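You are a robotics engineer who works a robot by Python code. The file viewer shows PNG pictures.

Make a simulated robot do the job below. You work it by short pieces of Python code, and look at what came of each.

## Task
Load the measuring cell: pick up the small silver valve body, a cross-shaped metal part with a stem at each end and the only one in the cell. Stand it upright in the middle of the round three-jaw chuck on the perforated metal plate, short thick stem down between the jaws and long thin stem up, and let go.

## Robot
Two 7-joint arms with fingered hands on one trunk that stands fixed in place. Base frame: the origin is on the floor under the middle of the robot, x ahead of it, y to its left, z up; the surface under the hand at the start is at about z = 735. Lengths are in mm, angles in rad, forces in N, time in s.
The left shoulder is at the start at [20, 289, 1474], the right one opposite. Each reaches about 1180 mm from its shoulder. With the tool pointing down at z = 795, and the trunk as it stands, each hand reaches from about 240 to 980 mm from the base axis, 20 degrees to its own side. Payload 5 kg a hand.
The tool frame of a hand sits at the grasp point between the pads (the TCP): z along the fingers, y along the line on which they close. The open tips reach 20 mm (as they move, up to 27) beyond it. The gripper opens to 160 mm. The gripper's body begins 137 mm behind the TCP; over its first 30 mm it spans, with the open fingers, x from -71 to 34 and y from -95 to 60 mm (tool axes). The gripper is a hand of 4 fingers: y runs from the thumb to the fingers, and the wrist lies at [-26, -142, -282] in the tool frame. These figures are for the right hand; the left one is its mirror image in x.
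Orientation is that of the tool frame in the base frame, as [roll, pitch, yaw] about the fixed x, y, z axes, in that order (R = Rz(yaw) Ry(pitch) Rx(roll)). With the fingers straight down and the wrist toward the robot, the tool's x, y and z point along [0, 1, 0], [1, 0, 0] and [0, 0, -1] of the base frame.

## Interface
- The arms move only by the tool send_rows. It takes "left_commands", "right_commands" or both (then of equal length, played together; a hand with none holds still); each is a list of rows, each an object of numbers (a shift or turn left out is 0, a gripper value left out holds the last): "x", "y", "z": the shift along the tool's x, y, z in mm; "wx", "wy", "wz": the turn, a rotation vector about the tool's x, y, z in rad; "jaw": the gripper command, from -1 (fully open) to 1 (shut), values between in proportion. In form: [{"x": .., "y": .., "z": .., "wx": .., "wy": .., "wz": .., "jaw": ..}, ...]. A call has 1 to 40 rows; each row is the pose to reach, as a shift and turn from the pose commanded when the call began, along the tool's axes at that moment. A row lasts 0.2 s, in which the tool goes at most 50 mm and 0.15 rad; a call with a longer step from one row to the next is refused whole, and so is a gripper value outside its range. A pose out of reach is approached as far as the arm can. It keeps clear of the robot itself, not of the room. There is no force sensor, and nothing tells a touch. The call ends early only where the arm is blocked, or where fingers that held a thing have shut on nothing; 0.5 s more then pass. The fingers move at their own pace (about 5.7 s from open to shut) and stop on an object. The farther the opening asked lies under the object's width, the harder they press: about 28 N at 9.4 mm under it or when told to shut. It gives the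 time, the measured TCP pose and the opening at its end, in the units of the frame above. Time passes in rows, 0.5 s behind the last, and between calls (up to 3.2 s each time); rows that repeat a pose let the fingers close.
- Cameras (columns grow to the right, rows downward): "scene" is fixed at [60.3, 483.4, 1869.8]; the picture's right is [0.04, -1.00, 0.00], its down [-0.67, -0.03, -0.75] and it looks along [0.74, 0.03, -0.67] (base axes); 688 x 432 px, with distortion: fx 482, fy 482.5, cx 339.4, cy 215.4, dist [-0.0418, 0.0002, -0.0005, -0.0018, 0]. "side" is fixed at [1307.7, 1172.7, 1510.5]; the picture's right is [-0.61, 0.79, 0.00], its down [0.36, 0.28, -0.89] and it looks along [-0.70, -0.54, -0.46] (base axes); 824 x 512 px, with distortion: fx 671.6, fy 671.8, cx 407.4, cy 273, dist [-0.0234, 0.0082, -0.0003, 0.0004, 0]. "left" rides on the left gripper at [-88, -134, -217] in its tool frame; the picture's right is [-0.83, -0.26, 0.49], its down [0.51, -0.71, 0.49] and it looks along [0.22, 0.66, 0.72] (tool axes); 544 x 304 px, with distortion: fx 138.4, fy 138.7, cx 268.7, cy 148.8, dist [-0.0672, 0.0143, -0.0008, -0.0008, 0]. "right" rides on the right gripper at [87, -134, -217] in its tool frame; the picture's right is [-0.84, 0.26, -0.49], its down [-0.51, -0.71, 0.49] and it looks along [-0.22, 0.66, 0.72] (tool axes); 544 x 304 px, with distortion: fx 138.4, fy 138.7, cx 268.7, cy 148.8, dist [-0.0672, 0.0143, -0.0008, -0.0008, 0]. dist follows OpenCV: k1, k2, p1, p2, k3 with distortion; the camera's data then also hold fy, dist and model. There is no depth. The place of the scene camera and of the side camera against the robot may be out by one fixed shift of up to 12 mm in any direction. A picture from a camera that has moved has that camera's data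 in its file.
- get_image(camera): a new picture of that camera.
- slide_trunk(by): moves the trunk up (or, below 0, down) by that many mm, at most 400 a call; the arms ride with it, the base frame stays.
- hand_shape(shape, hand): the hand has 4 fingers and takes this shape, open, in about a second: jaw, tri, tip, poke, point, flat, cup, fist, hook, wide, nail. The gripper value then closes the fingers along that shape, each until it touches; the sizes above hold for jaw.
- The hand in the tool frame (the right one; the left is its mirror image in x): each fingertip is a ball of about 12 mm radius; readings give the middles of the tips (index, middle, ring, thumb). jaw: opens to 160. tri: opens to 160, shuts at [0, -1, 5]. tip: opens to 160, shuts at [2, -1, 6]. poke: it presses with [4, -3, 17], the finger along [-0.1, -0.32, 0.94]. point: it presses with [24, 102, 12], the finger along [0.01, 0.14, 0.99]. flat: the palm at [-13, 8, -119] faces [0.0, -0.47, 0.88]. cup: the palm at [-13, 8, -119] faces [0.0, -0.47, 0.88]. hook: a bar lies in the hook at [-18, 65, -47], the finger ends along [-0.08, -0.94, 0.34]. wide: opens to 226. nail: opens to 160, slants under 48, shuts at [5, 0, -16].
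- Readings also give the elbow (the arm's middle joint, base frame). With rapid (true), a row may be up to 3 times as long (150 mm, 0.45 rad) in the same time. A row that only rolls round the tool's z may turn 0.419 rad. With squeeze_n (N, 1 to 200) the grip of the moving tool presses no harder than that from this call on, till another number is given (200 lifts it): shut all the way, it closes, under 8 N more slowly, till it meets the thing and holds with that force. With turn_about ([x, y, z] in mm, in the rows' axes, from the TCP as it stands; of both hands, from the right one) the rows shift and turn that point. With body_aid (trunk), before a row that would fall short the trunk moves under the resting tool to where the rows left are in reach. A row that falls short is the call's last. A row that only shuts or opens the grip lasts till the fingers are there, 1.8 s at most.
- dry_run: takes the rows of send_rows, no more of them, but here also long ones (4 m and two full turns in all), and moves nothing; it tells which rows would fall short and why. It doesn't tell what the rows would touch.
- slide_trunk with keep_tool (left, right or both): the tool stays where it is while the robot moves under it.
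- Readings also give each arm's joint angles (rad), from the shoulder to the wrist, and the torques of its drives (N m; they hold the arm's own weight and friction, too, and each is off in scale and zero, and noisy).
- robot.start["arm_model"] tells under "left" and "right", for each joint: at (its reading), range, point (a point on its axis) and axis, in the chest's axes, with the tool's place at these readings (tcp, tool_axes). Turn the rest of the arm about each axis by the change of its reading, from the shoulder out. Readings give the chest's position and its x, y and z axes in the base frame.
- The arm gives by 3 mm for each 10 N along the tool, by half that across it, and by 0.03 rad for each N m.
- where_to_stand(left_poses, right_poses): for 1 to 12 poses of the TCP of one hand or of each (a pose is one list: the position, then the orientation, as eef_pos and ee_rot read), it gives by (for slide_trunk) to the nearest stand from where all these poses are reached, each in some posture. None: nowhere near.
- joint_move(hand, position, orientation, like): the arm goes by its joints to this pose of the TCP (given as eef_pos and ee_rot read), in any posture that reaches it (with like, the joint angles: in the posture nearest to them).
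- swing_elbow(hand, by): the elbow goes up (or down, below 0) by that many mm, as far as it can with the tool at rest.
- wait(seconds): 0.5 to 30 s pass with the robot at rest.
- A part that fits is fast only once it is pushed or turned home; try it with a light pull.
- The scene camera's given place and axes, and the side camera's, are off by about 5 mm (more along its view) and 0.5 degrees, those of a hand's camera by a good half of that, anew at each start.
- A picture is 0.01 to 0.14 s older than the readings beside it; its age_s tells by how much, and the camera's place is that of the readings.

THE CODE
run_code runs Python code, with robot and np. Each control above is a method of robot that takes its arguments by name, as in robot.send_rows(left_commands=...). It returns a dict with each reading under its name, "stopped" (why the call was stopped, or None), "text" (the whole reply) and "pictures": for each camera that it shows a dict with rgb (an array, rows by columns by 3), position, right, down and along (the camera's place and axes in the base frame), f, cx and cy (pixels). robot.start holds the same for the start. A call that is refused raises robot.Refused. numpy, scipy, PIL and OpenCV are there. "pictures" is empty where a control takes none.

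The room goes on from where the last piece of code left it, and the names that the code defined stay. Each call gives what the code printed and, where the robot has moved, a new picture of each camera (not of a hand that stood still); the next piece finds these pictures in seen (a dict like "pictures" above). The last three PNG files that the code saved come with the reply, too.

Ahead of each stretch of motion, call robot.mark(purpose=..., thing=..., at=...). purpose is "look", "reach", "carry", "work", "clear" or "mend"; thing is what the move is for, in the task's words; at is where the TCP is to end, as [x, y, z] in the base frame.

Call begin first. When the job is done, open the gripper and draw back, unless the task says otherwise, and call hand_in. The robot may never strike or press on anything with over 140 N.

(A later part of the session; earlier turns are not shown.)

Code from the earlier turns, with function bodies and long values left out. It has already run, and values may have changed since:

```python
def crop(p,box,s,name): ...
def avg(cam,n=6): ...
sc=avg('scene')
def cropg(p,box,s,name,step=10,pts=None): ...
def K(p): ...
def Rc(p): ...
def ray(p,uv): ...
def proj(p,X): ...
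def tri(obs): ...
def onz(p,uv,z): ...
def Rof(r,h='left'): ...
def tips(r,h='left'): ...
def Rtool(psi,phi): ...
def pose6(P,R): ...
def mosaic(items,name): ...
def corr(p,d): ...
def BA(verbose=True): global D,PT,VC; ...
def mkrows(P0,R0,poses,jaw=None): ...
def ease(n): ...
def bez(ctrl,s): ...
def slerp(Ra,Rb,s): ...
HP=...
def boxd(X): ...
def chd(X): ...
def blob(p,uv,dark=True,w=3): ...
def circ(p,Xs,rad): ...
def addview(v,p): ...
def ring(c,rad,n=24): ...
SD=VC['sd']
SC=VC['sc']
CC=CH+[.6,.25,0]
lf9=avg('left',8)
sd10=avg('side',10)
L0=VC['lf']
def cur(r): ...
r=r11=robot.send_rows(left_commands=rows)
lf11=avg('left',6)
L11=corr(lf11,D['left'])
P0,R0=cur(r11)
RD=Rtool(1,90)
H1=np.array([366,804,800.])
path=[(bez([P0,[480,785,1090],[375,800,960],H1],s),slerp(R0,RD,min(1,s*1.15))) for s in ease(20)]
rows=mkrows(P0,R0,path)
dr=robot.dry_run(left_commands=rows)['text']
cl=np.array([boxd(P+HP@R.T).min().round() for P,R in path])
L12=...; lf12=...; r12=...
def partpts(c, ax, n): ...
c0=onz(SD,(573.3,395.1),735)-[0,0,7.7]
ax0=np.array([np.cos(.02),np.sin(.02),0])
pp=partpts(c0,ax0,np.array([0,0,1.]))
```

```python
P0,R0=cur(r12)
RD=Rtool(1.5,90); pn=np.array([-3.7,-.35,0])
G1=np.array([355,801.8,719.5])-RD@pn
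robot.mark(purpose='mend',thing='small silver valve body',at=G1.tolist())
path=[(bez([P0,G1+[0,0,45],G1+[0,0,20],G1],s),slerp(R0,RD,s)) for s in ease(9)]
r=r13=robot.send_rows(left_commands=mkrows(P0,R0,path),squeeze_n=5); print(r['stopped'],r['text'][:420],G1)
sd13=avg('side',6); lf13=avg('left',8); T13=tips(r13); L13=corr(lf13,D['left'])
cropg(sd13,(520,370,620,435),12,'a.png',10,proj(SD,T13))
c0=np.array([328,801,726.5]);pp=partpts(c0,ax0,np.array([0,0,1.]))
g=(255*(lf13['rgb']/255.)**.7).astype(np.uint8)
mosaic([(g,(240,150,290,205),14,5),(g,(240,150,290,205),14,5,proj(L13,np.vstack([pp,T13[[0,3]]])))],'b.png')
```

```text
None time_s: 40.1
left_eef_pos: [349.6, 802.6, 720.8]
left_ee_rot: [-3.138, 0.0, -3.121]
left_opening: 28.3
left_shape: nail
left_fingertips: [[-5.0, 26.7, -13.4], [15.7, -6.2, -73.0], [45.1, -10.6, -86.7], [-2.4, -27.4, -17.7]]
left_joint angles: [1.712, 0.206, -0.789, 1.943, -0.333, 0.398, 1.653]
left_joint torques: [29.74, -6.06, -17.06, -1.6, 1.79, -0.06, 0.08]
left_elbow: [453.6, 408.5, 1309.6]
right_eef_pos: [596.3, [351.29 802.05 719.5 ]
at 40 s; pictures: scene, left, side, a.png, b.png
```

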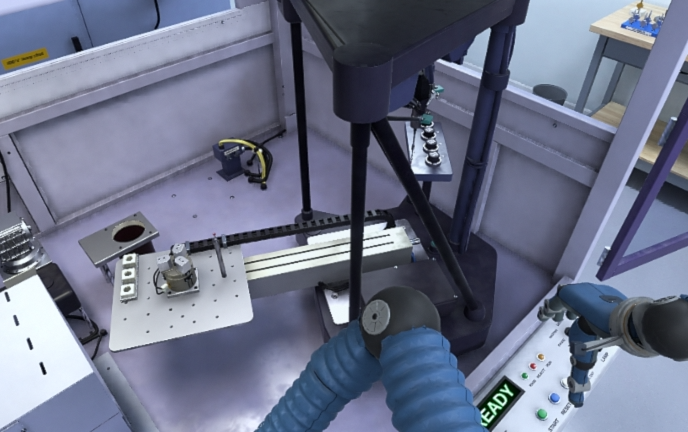

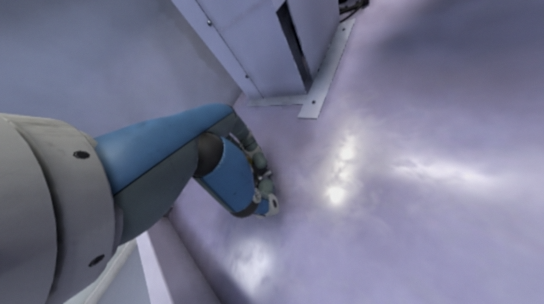

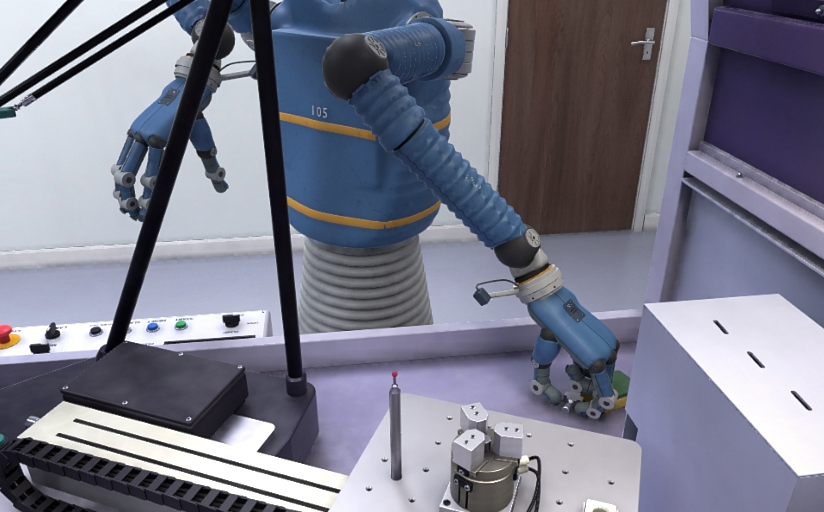

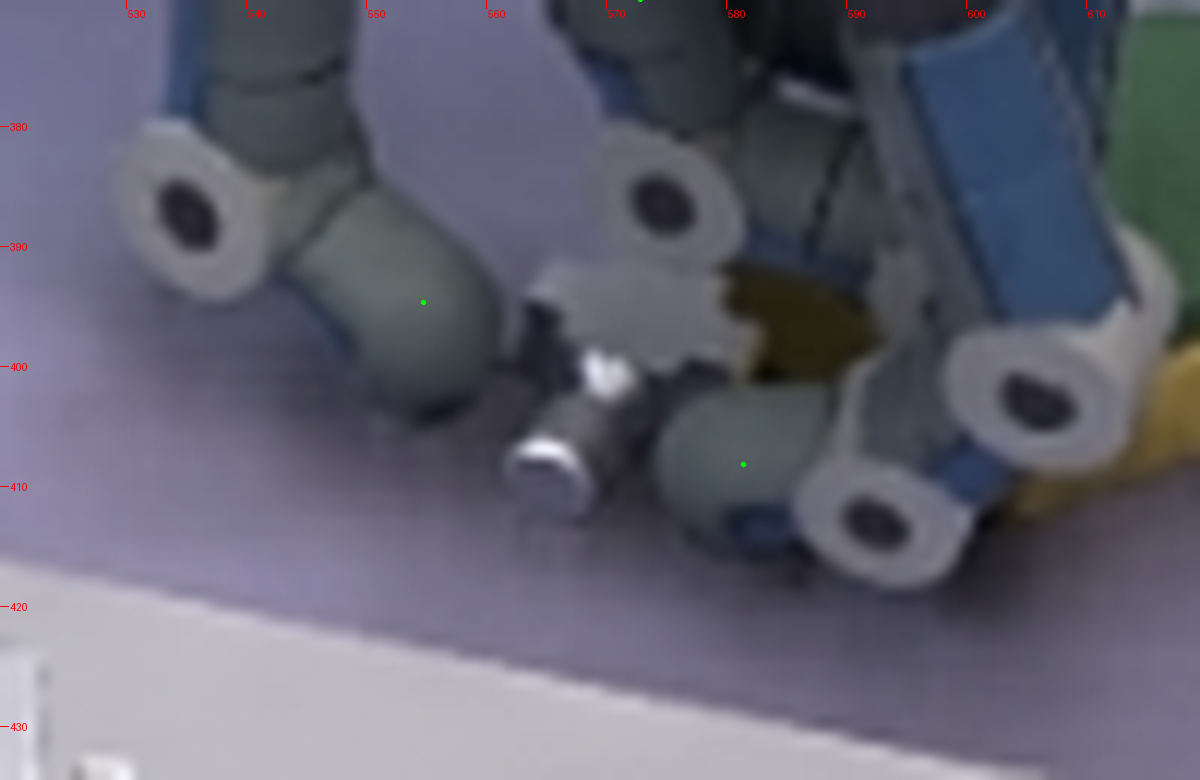

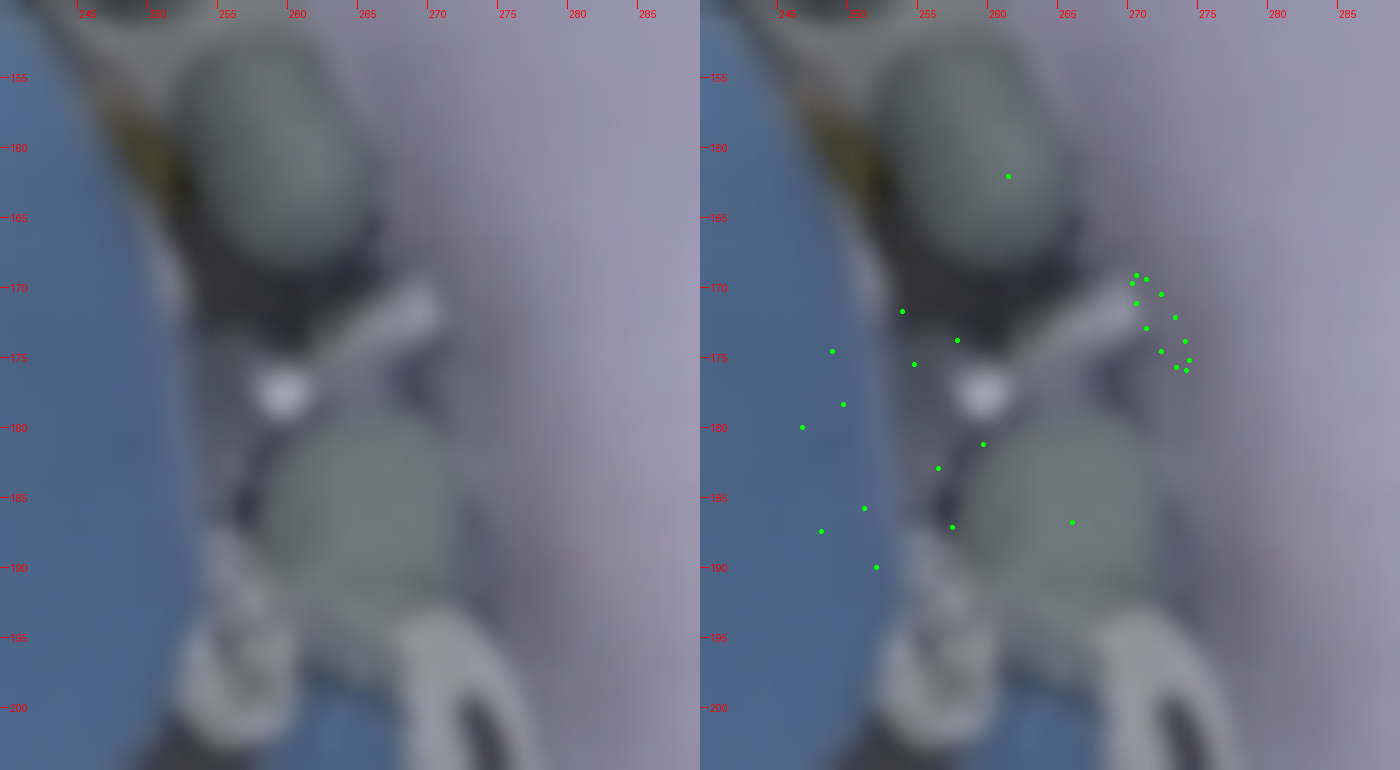

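```python
P0,R0=cur(r13)
d=np.array([1,-.5,-3.5])
r=r14=robot.send_rows(left_commands=mkrows(P0,R0,[(P0+d*.6,R0),(P0+d,R0),(P0+d,R0),(P0+d,R0)],[.66,.66,1,1]),squeeze_n=5); print(r['stopped'],r['text'][:420])
sd14=avg('side',3); lf14=avg('left',3); T14=tips(r14); L14=corr(lf14,D['left'])
cropg(sd14,(520,370,620,435),12,'a.png',10,proj(SD,T14))
def gam(p,g=.7): return (255*(p['rgb']/255.)**g).astype(np.uint8)
mosaic([(gam(lf13),(240,150,290,205),14,5),(gam(lf14),(240,150,290,205),14,5)],'b.png')
```

```text
None time_s: 42.6
left_eef_pos: [352.2, 802.6, 717.9]
left_ee_rot: [-3.138, -0.001, -3.119]
left_opening: 6.1
left_shape: nail
left_fingertips: [[-7.0, 14.4, -14.3], [14.9, -5.2, -87.1], [44.9, -10.1, -100.0], [-2.8, -19.4, -16.8]]
left_joint angles: [1.705, 0.206, -0.785, 1.934, -0.328, 0.393, 1.655]
left_joint torques: [28.28, -5.36, -16.4, -1.74, 1.62, -0.31, 0.07]
left_elbow: [452.0, 405.4, 1308.5]
right_eef_pos: [596
at 43 s; pictures: scene, left, side, a.png, b.png
```

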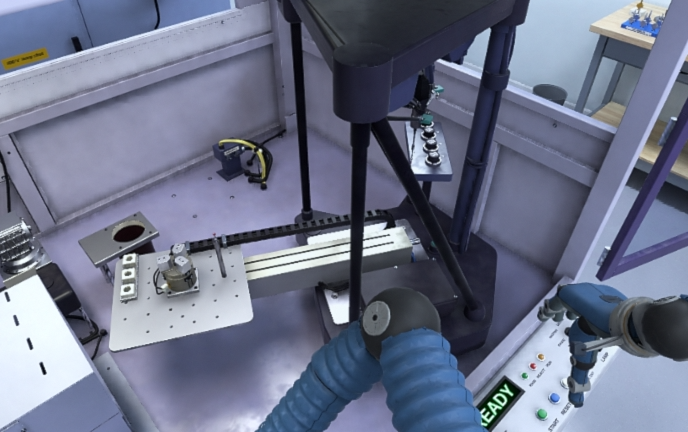

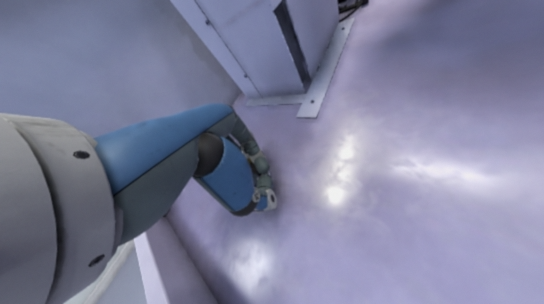

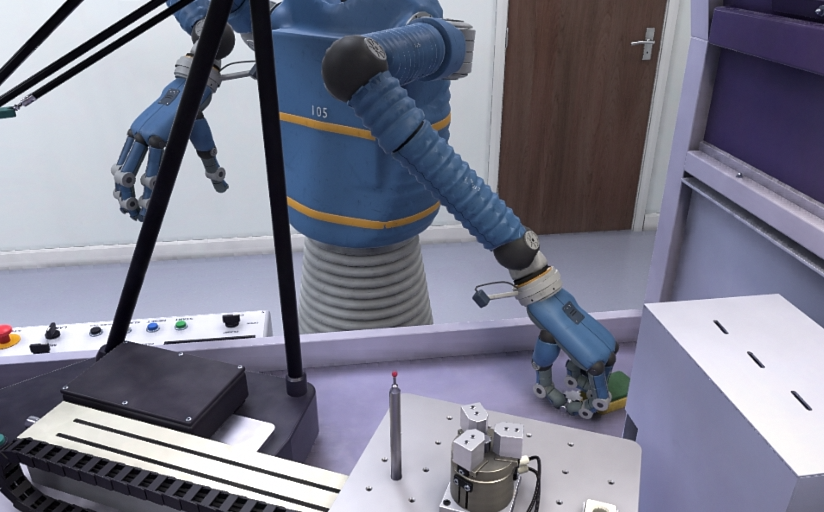

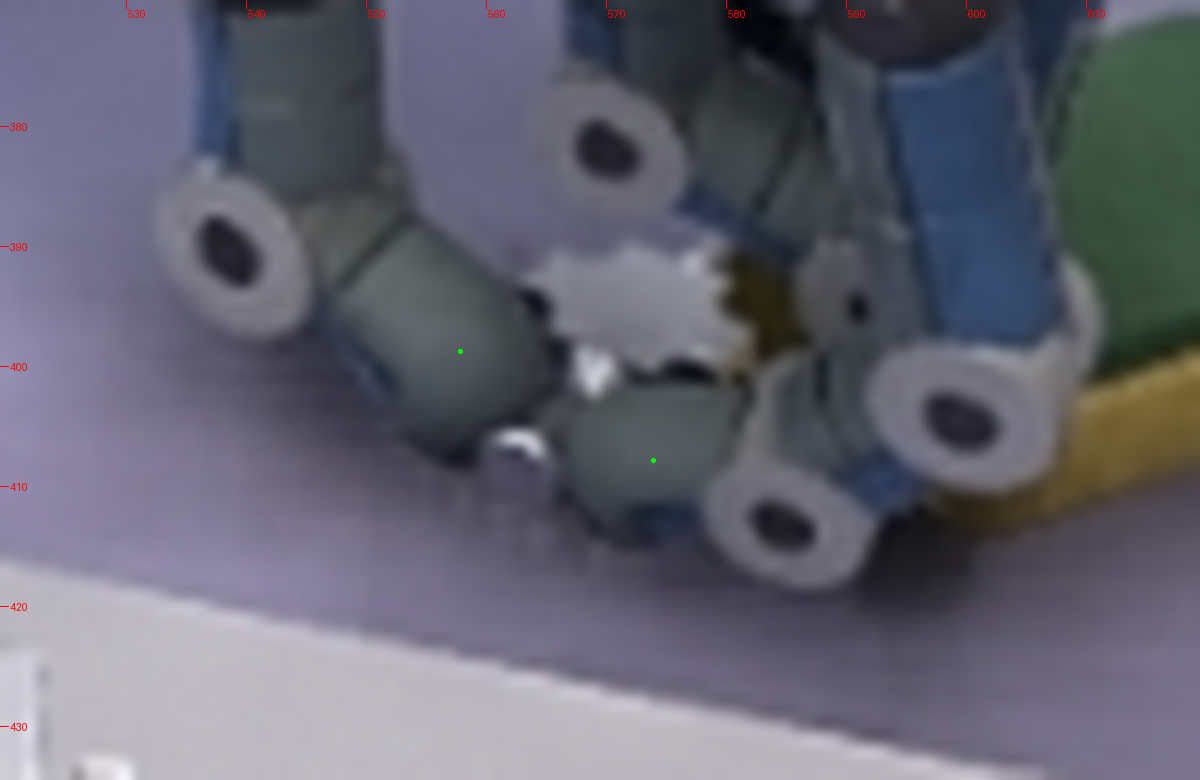

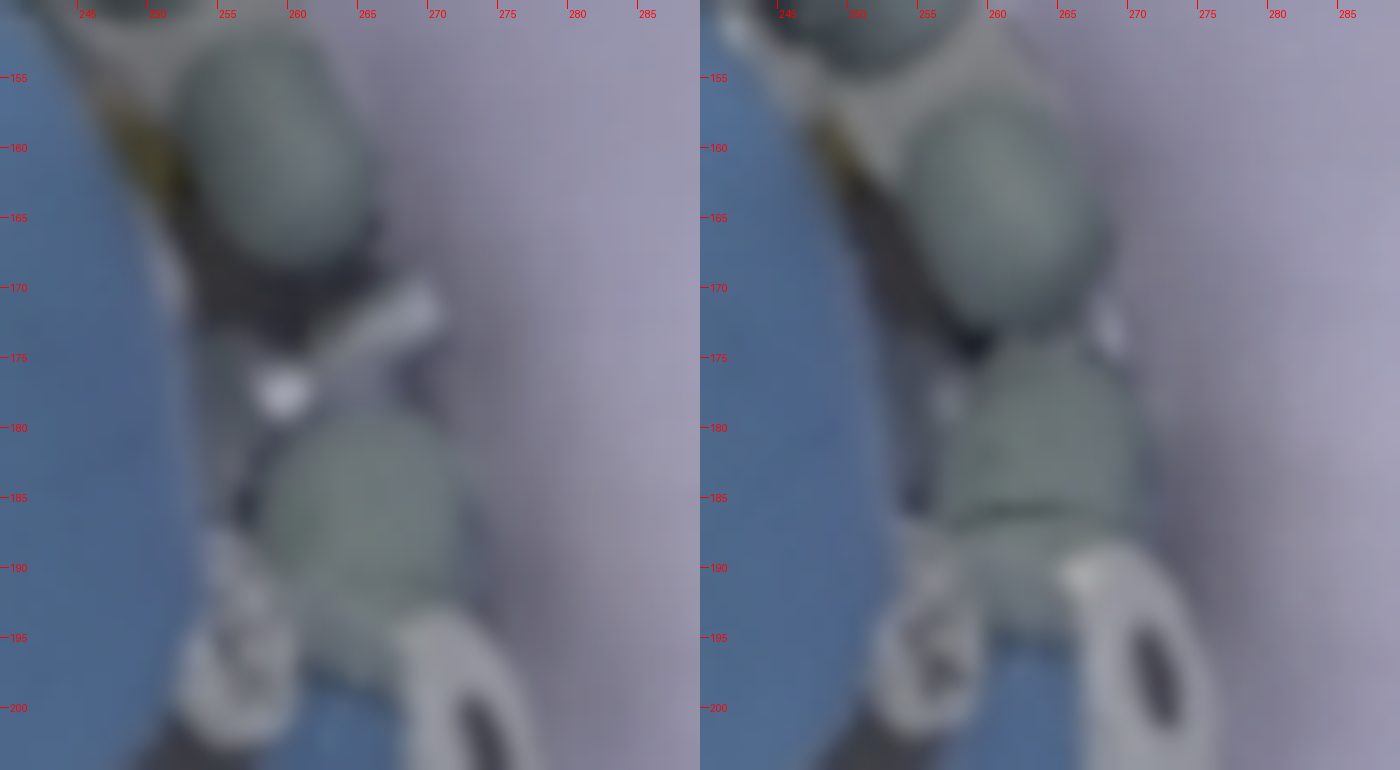

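```python
P0,R0=cur(r14)
E=P0+[68,-52,0]
robot.mark(purpose='mend',thing='small silver valve body',at=E.tolist())
path=[(bez([P0,P0+[18,-18,3],E+[-20,14,3],E],s),R0) for s in ease(10)]
r=r15=robot.send_rows(left_commands=mkrows(P0,R0,path)); print(r['stopped'],r['text'][:420])
sd15=avg('side',3); lf15=avg('left',3); T15=tips(r15); L15=corr(lf15,D['left'])
cropg(sd15,(490,365,630,435),10,'a.png',10,proj(SD,T15))
mosaic([(gam(lf14),(240,150,290,205),14,5),(gam(lf15),(240,150,290,205),14,5)],'b.png')
```

```text
None time_s: 45.1
left_eef_pos: [419.5, 750.6, 718.9]
left_ee_rot: [-3.141, -0.002, -3.116]
left_opening: 6.1
left_shape: nail
left_fingertips: [[-6.8, 13.0, -14.7], [15.2, -4.9, -89.0], [45.3, -8.1, -99.8], [-2.1, -17.9, -18.0]]
left_joint angles: [1.738, 0.079, -0.726, 1.904, -0.257, 0.246, 1.672]
left_joint torques: [31.73, -6.29, -14.2, -3.38, 0.92, 0.05, 0.11]
left_elbow: [462.0, 346.4, 1323.0]
right_eef_pos: [596.2,
at 45 s; pictures: scene, left, side, a.png, b.png
```

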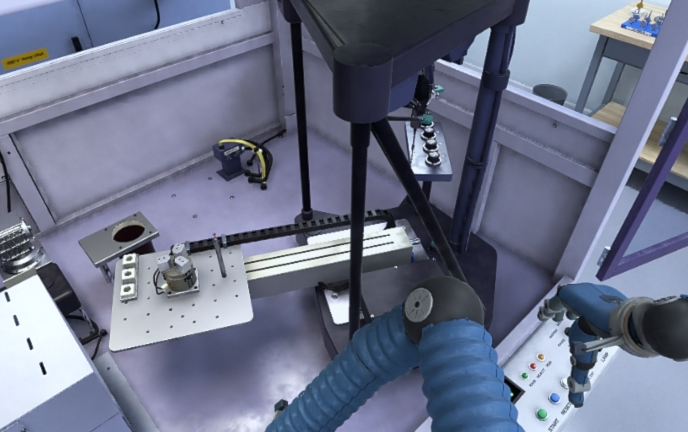

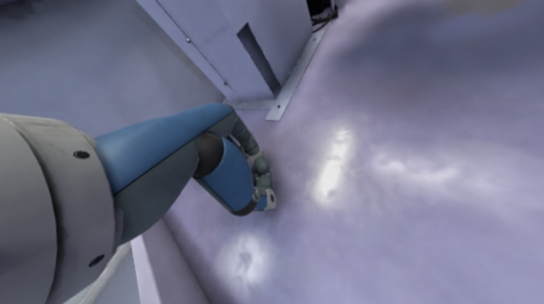

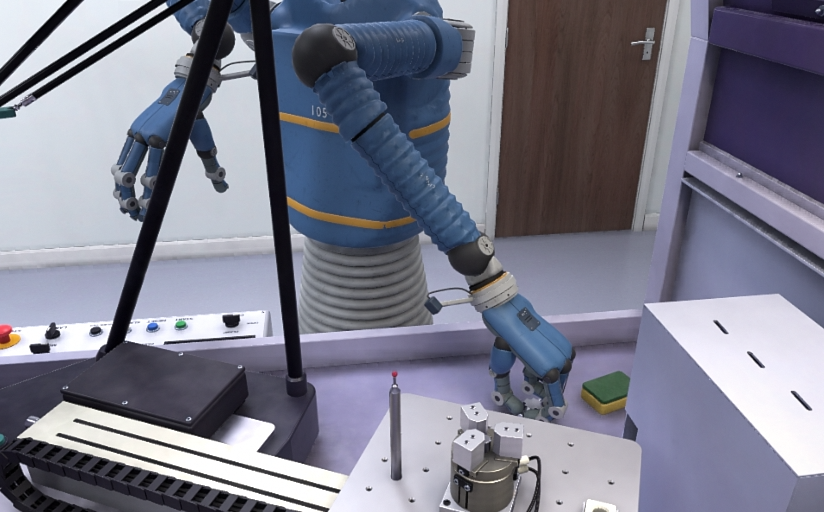

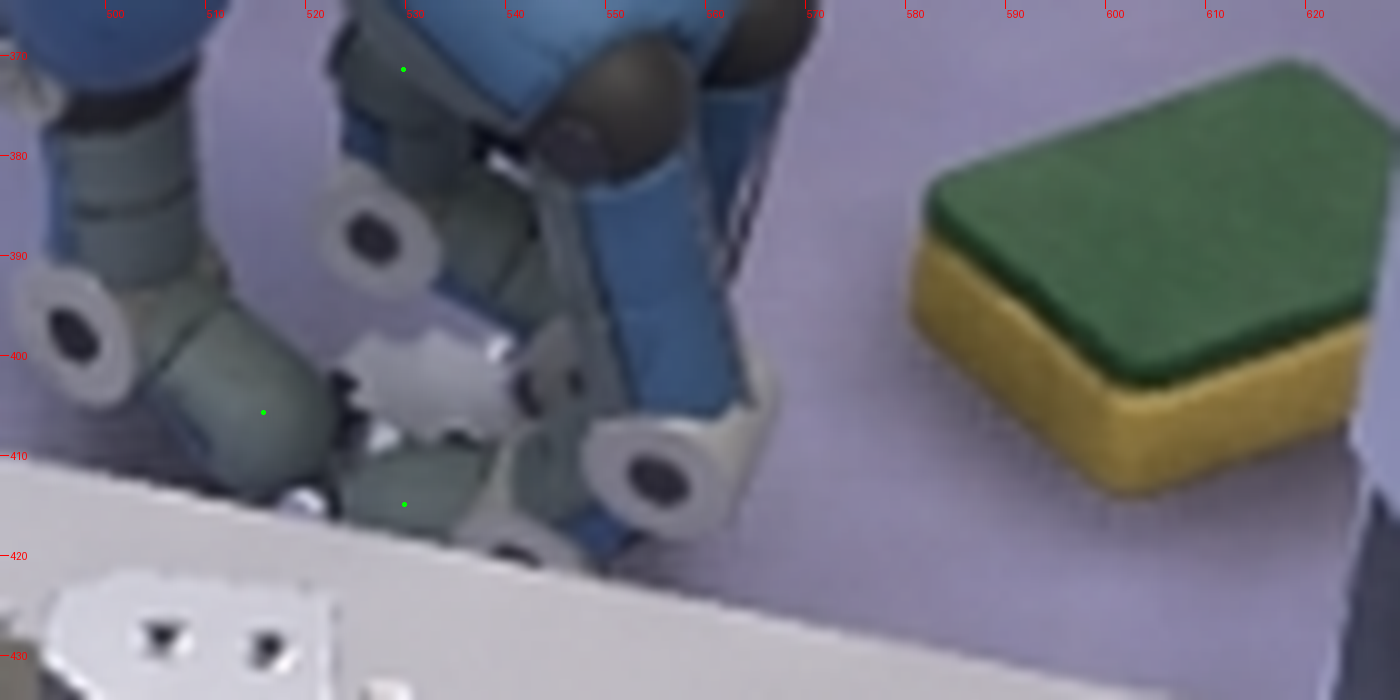

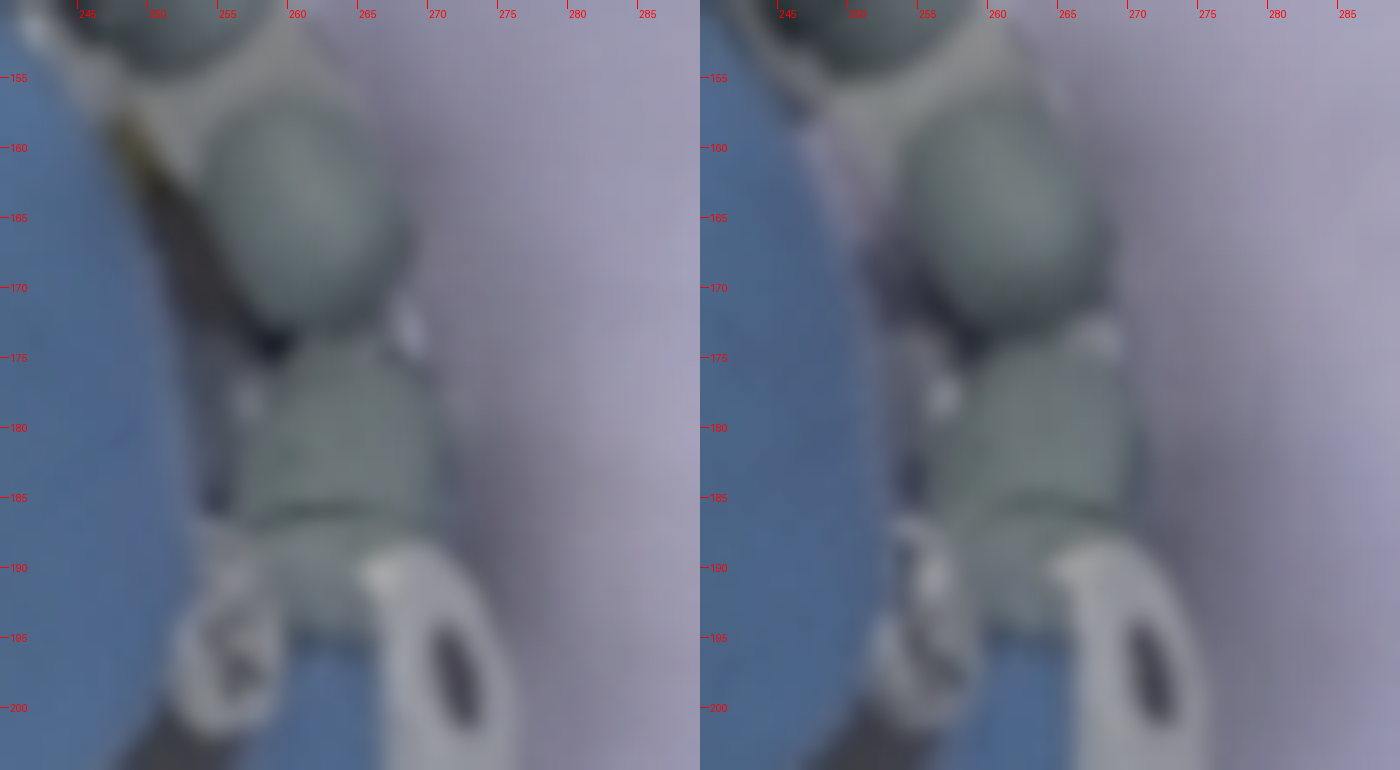

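```python
P0,R0=cur(r15)
E=P0+[-54,2,30]
robot.mark(purpose='mend',thing='small silver valve body',at=(E-[0,0,31]).tolist())
r=robot.send_rows(left_commands=[{'jaw':.68}]); print(r['stopped'],r['left_opening'])
path=[(bez([P0,P0+[0,0,30],P0+[-10,0,34],E],s),R0) for s in ease(8)]
r=r16=robot.send_rows(left_commands=mkrows(P0,R0,path)); print(r['stopped'],r['text'][:420])
sd16=avg('side',8); lf16=avg('left',8); T16=tips(r16); L16=corr(lf16,D['left'])
cropg(sd16,(500,365,580,425),16,'a.png',5,proj(SD,T16))
cropg(gam(lf16),(245,145,315,205),16,'b.png',5)
```

```text
None 29.8
None time_s: 48.8
left_eef_pos: [367.3, 752.4, 748.1]
left_ee_rot: [3.141, 0.001, -3.117]
left_opening: 25.8
left_shape: nail
left_fingertips: [[-4.2, 25.7, -14.8], [15.3, -5.5, -74.7], [44.8, -11.2, -85.8], [-2.2, -25.8, -16.8]]
left_joint angles: [1.777, 0.091, -0.778, 2.046, -0.295, 0.374, 1.66]
left_joint torques: [31.07, -6.2, -15.66, -1.9, 1.65, -0.22, 0.13]
left_elbow: [459.1, 354.6, 1339.6]
right_eef_pos: [596.4,
at 49 s; pictures: scene, left, side, a.png, b.png
```

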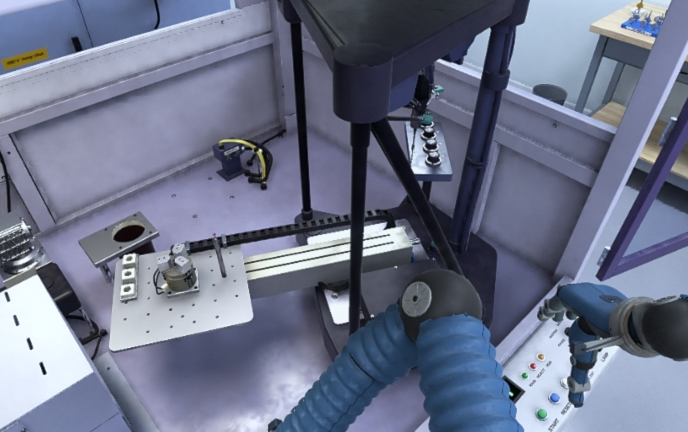

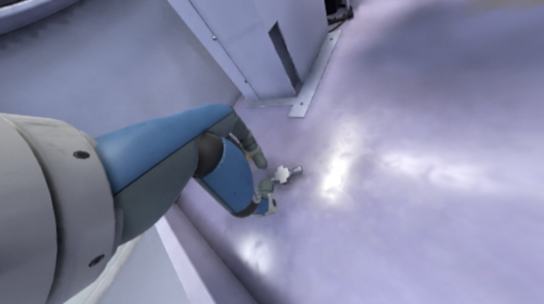

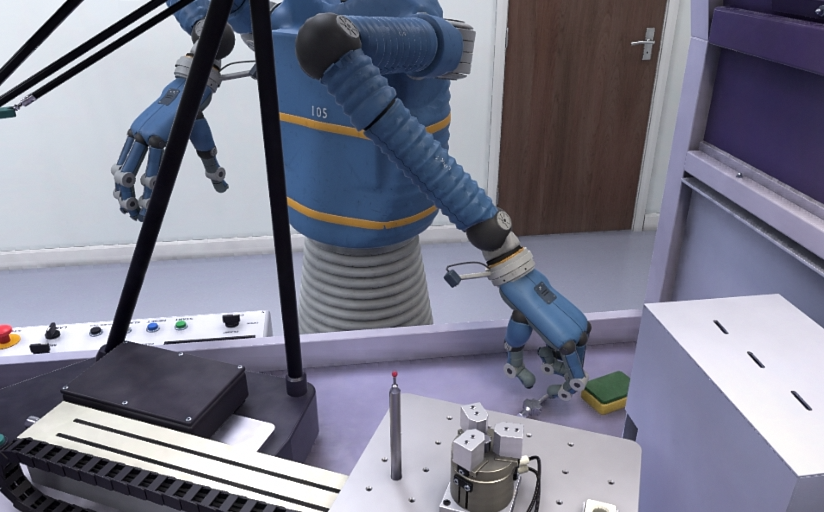

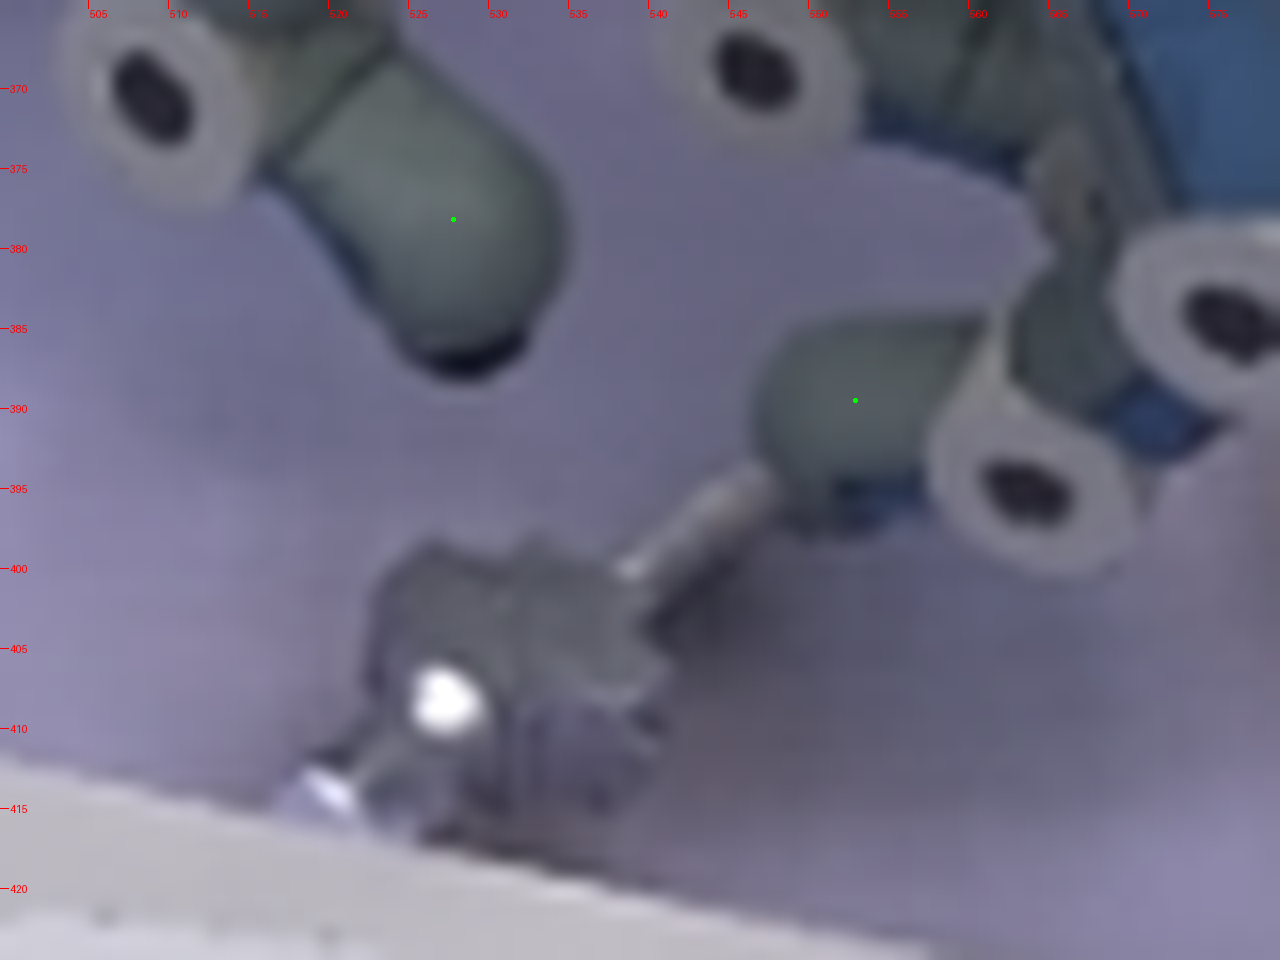

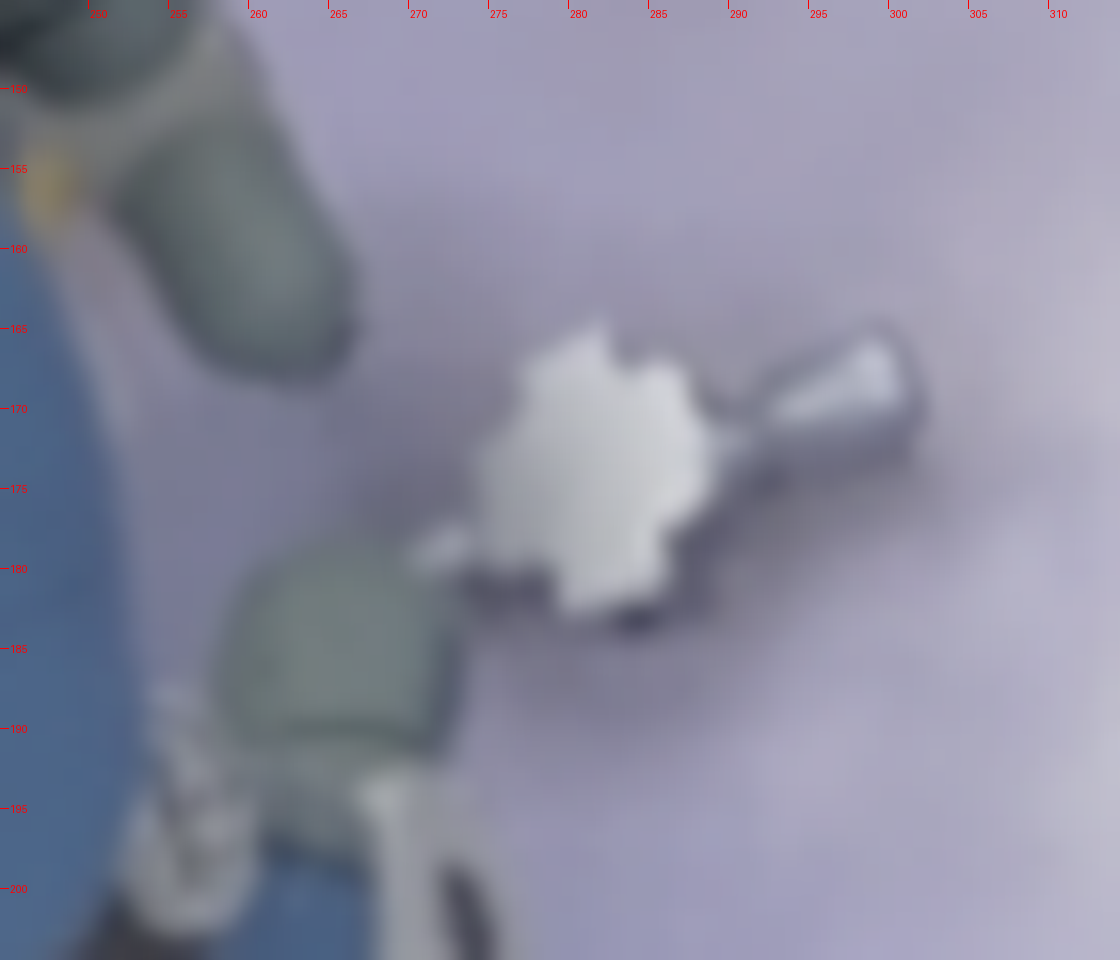

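```python
fc,e=tri([(SD,(531.7,403.3)),(L16,(281.3,174))]);print(fc,e)
zt=fc[2]; za=zt-7.7
for uv in [(277,167.5),(282,164.5),(279.5,183),(286,181.7)]: print(onz(L16,uv,zt))
print('foot',onz(L16,(301,168.5),za),onz(SD,(519.3,415.8),za),'thin',onz(SD,(546,396),za),onz(L16,(272,179.5),za))
c1=fc-[0,0,7.7]; th=np.radians(-6); ax1=np.array([np.cos(th),np.sin(th),0])
pp=partpts(c1,ax1,np.array([0,0,1.])); pp=np.vstack([pp]+[c1-ax1*k for k in (20,28,36,44)])
mosaic([(gam(sd16),(510,385,555,422),16,5,proj(SD,pp)),(gam(lf16),(258,155,308,192),16,5,proj(L16,pp))],'a.png')
def RB(psi):
    p=np.radians(psi); z=np.array([np.cos(p),np.sin(p),0]); x=np.array([0,0,1.]); return np.column_stack([x,np.cross(z,x),z])
P0,R0=cur(r16)
for psi in (40,55,70):
    R1=RB(psi); E=np.array([660,780,1130.])
    path=[(bez([P0,P0+[0,0,200],[540,750,1080],E],s),slerp(R0,R1,np.clip((s-.1)/.9,0,1))) for s in np.linspace(0,1,29)[1:]]
    path+=[(E+(CC+[0,0,80]-E)*s,R1) for s in np.linspace(0,1,7)[1:]]+[(CC+[0,0,50],R1)]
    print(psi,robot.dry_run(left_commands=mkrows(P0,R0,path))['text'])
```

```text
[393.53 751.03 733.98] [1.2, 1.2]
[388.52 769.7  733.98]
[400.38 770.43 733.98]
[383.43 736.79 733.98]
[396.11 733.34 733.98]
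foot [430.27 747.66 726.28] [431.2  745.71 726.28] thin [350.62 757.62 726.28] [368.09 754.94 726.28]
40 every row is in reach
left fingertips at the last pose, as now bent (base frame): [[828.0, 867.0, 1088.0], [762.0, 854.0, 1108.0], [749.0, 849.0, 1138.0], [793.0, 906.0, 1090.0]]
55 every row is in reach
left fingertips at the last pose, as now bent (base frame): [[835.0, 869.0, 1088.0], [775.0, 839.0, 1108.0], [764.0, 832.0, 1138.0], [792.0, 898.0, 1090.0]]
70 every row is in reach
left fingertips at the last pose, as now bent (base frame): [[842.0, 874.0, 1088.0], [792.0, 829.0, 1108.0], [783.0, 818.0, 1138.0], [792.0, 889.0, 1090.0]]
at 49 s; pictures: scene, side, a.png
```

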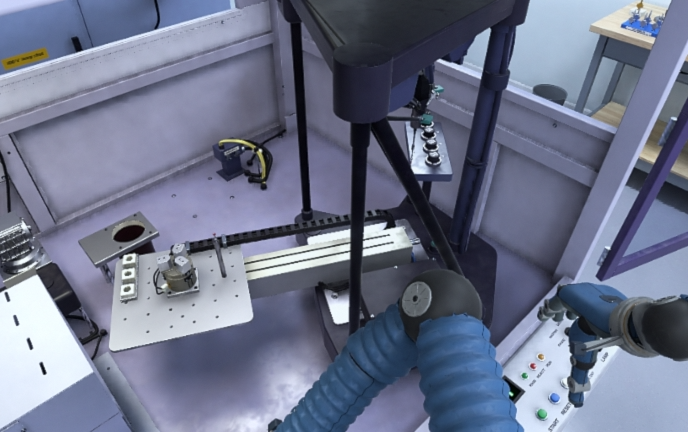

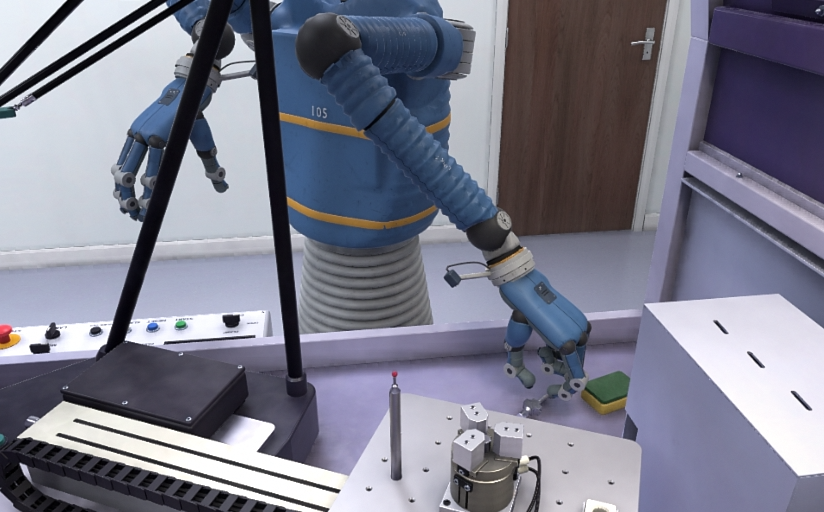

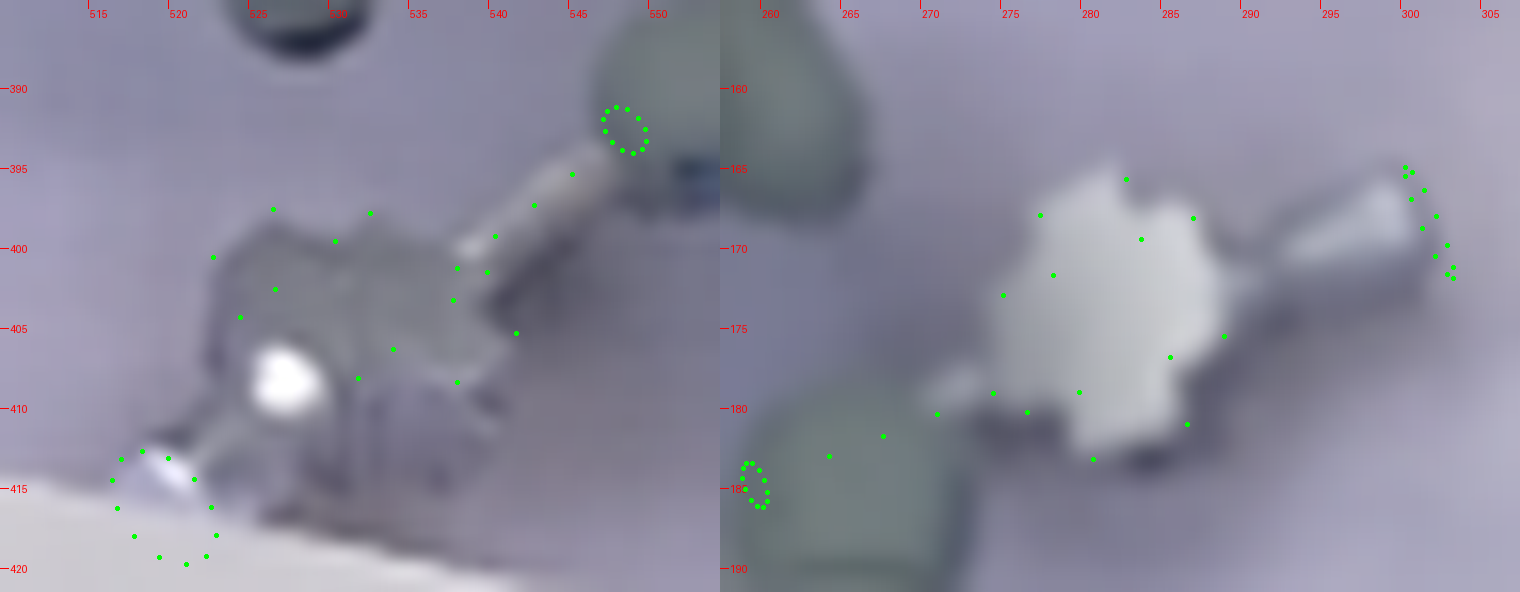

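```python
P0,R0=cur(r16)
th=np.radians(-7.5); ax1=np.array([np.cos(th),np.sin(th),0]); c1=np.array([393,751.5,726.3])
RD=Rtool(-1,90)
G2=c1-27.5*ax1-RD@[-4.5,-1.5,0]; G2[2]=716.3
robot.mark(purpose='mend',thing='small silver valve body',at=G2.tolist())
path=[(bez([P0,G2+[0,0,24],G2+[0,0,12],G2],s),slerp(R0,RD,min(1,2*s))) for s in ease(7)]
r=r17=robot.send_rows(left_commands=mkrows(P0,R0,path,.74)); print(r['stopped'],r['text'][:420],G2)
sd17=avg('side',6); lf17=avg('left',8); T17=tips(r17); L17=corr(lf17,D['left'])
cropg(sd17,(500,370,580,425),16,'a.png',5,proj(SD,T17))
pp=partpts(c1,ax1,np.array([0,0,1.]))
mosaic([(gam(lf17),(245,148,305,200),13,5),(gam(lf17),(245,148,305,200),13,5,proj(L17,np.vstack([pp,T17[[0,3]],c1-27.5*ax1])))],'b.png')
```

```text
None time_s: 50.5
left_eef_pos: [359.1, 758.2, 717.9]
left_ee_rot: [3.138, -0.003, 3.124]
left_opening: 21.3
left_shape: nail
left_fingertips: [[-5.7, 22.8, -15.2], [15.3, -5.5, -74.7], [44.8, -11.2, -85.8], [-3.1, -24.6, -17.0]]
left_joint angles: [1.691, 0.099, -0.77, 2.014, -0.258, 0.435, 1.639]
left_joint torques: [27.94, -5.21, -15.53, -1.02, 1.5, -0.34, -0.01]
left_elbow: [461.3, 359.4, 1297.5]
right_eef_pos: [596.2 [361.26 756.67 716.3 ]
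at 51 s; pictures: scene, left, side, a.png, b.png
```

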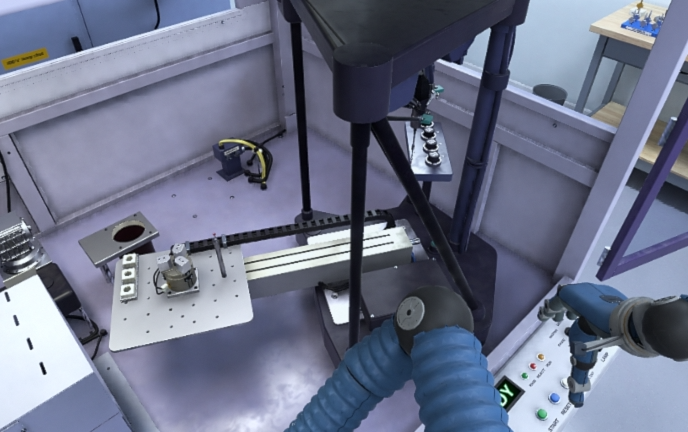

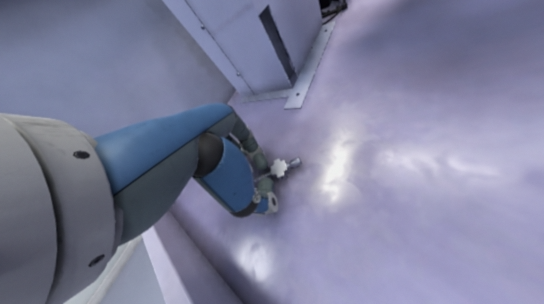

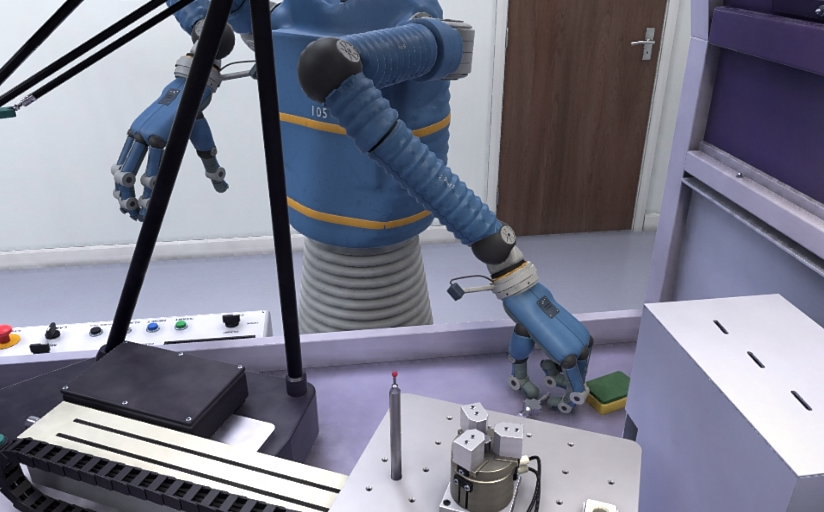

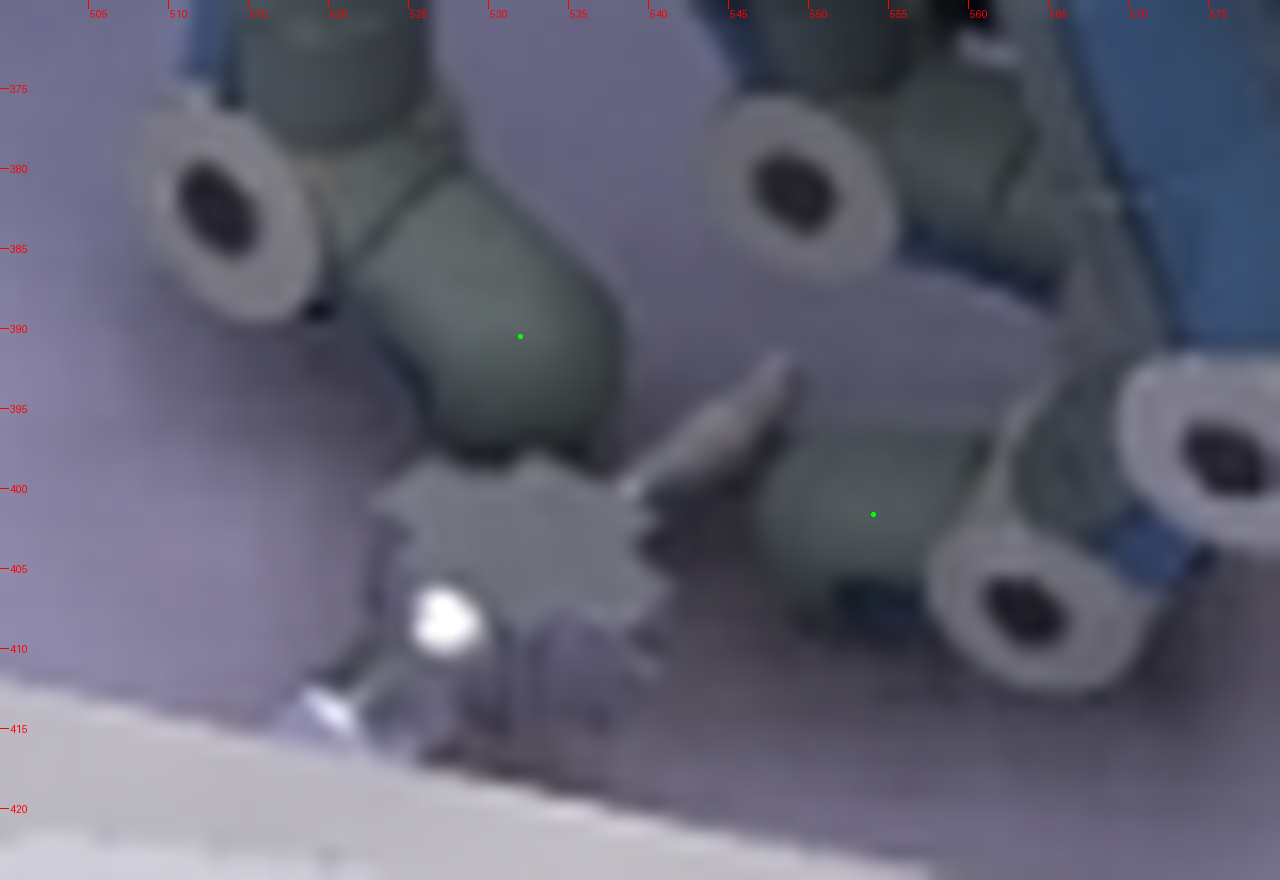

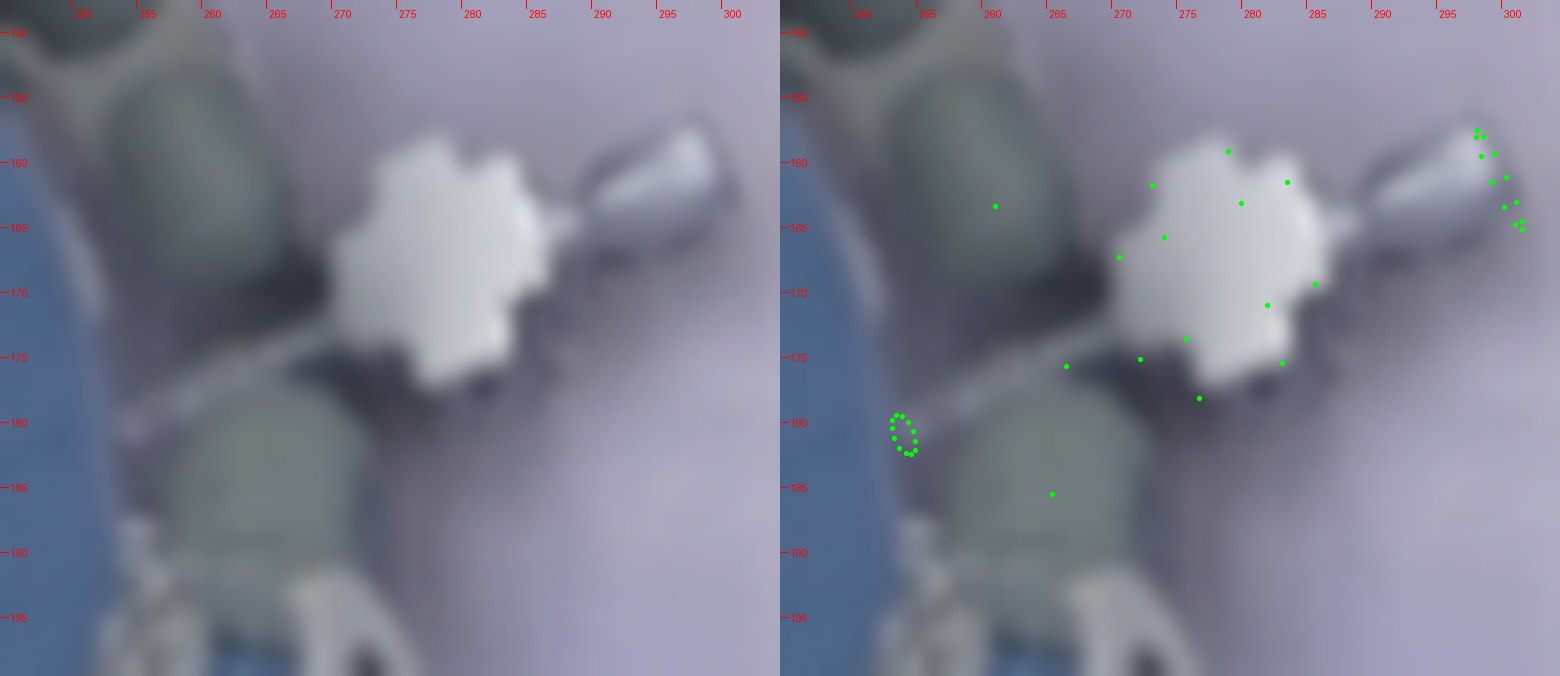

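```python
P0,R0=cur(r17)
d=np.array([1,-.5,-3])
r=r18=robot.send_rows(left_commands=mkrows(P0,R0,[(P0+d*.6,R0),(P0+d,R0),(P0+d,R0),(P0+d,R0)],[.74,.74,1,1]),squeeze_n=6); print(r['stopped'],r['text'][:420])
sd18=avg('side',4); lf18=avg('left',5); T18=tips(r18); L18=corr(lf18,D['left'])
cropg(gam(sd18),(500,370,580,425),16,'a.png',5,proj(SD,T18))
mosaic([(gam(lf17),(245,148,305,200),13,5),(gam(lf18),(245,148,305,200),13,5)],'b.png')
```

```text
None time_s: 52.7
left_eef_pos: [363.0, 759.0, 715.4]
left_ee_rot: [3.141, 0.0, 3.127]
left_opening: 5.0
left_shape: nail
left_fingertips: [[-6.9, 12.5, -16.2], [14.2, -5.9, -86.2], [45.1, -10.5, -98.2], [-2.9, -15.0, -18.9]]
left_joint angles: [1.695, 0.108, -0.764, 2.007, -0.262, 0.431, 1.639]
left_joint torques: [28.1, -5.04, -13.47, -0.96, 0.98, -0.02, -0.12]
left_elbow: [464.2, 360.3, 1302.5]
right_eef_pos: [596.3, 6
at 53 s; pictures: scene, left, side, a.png, b.png
```

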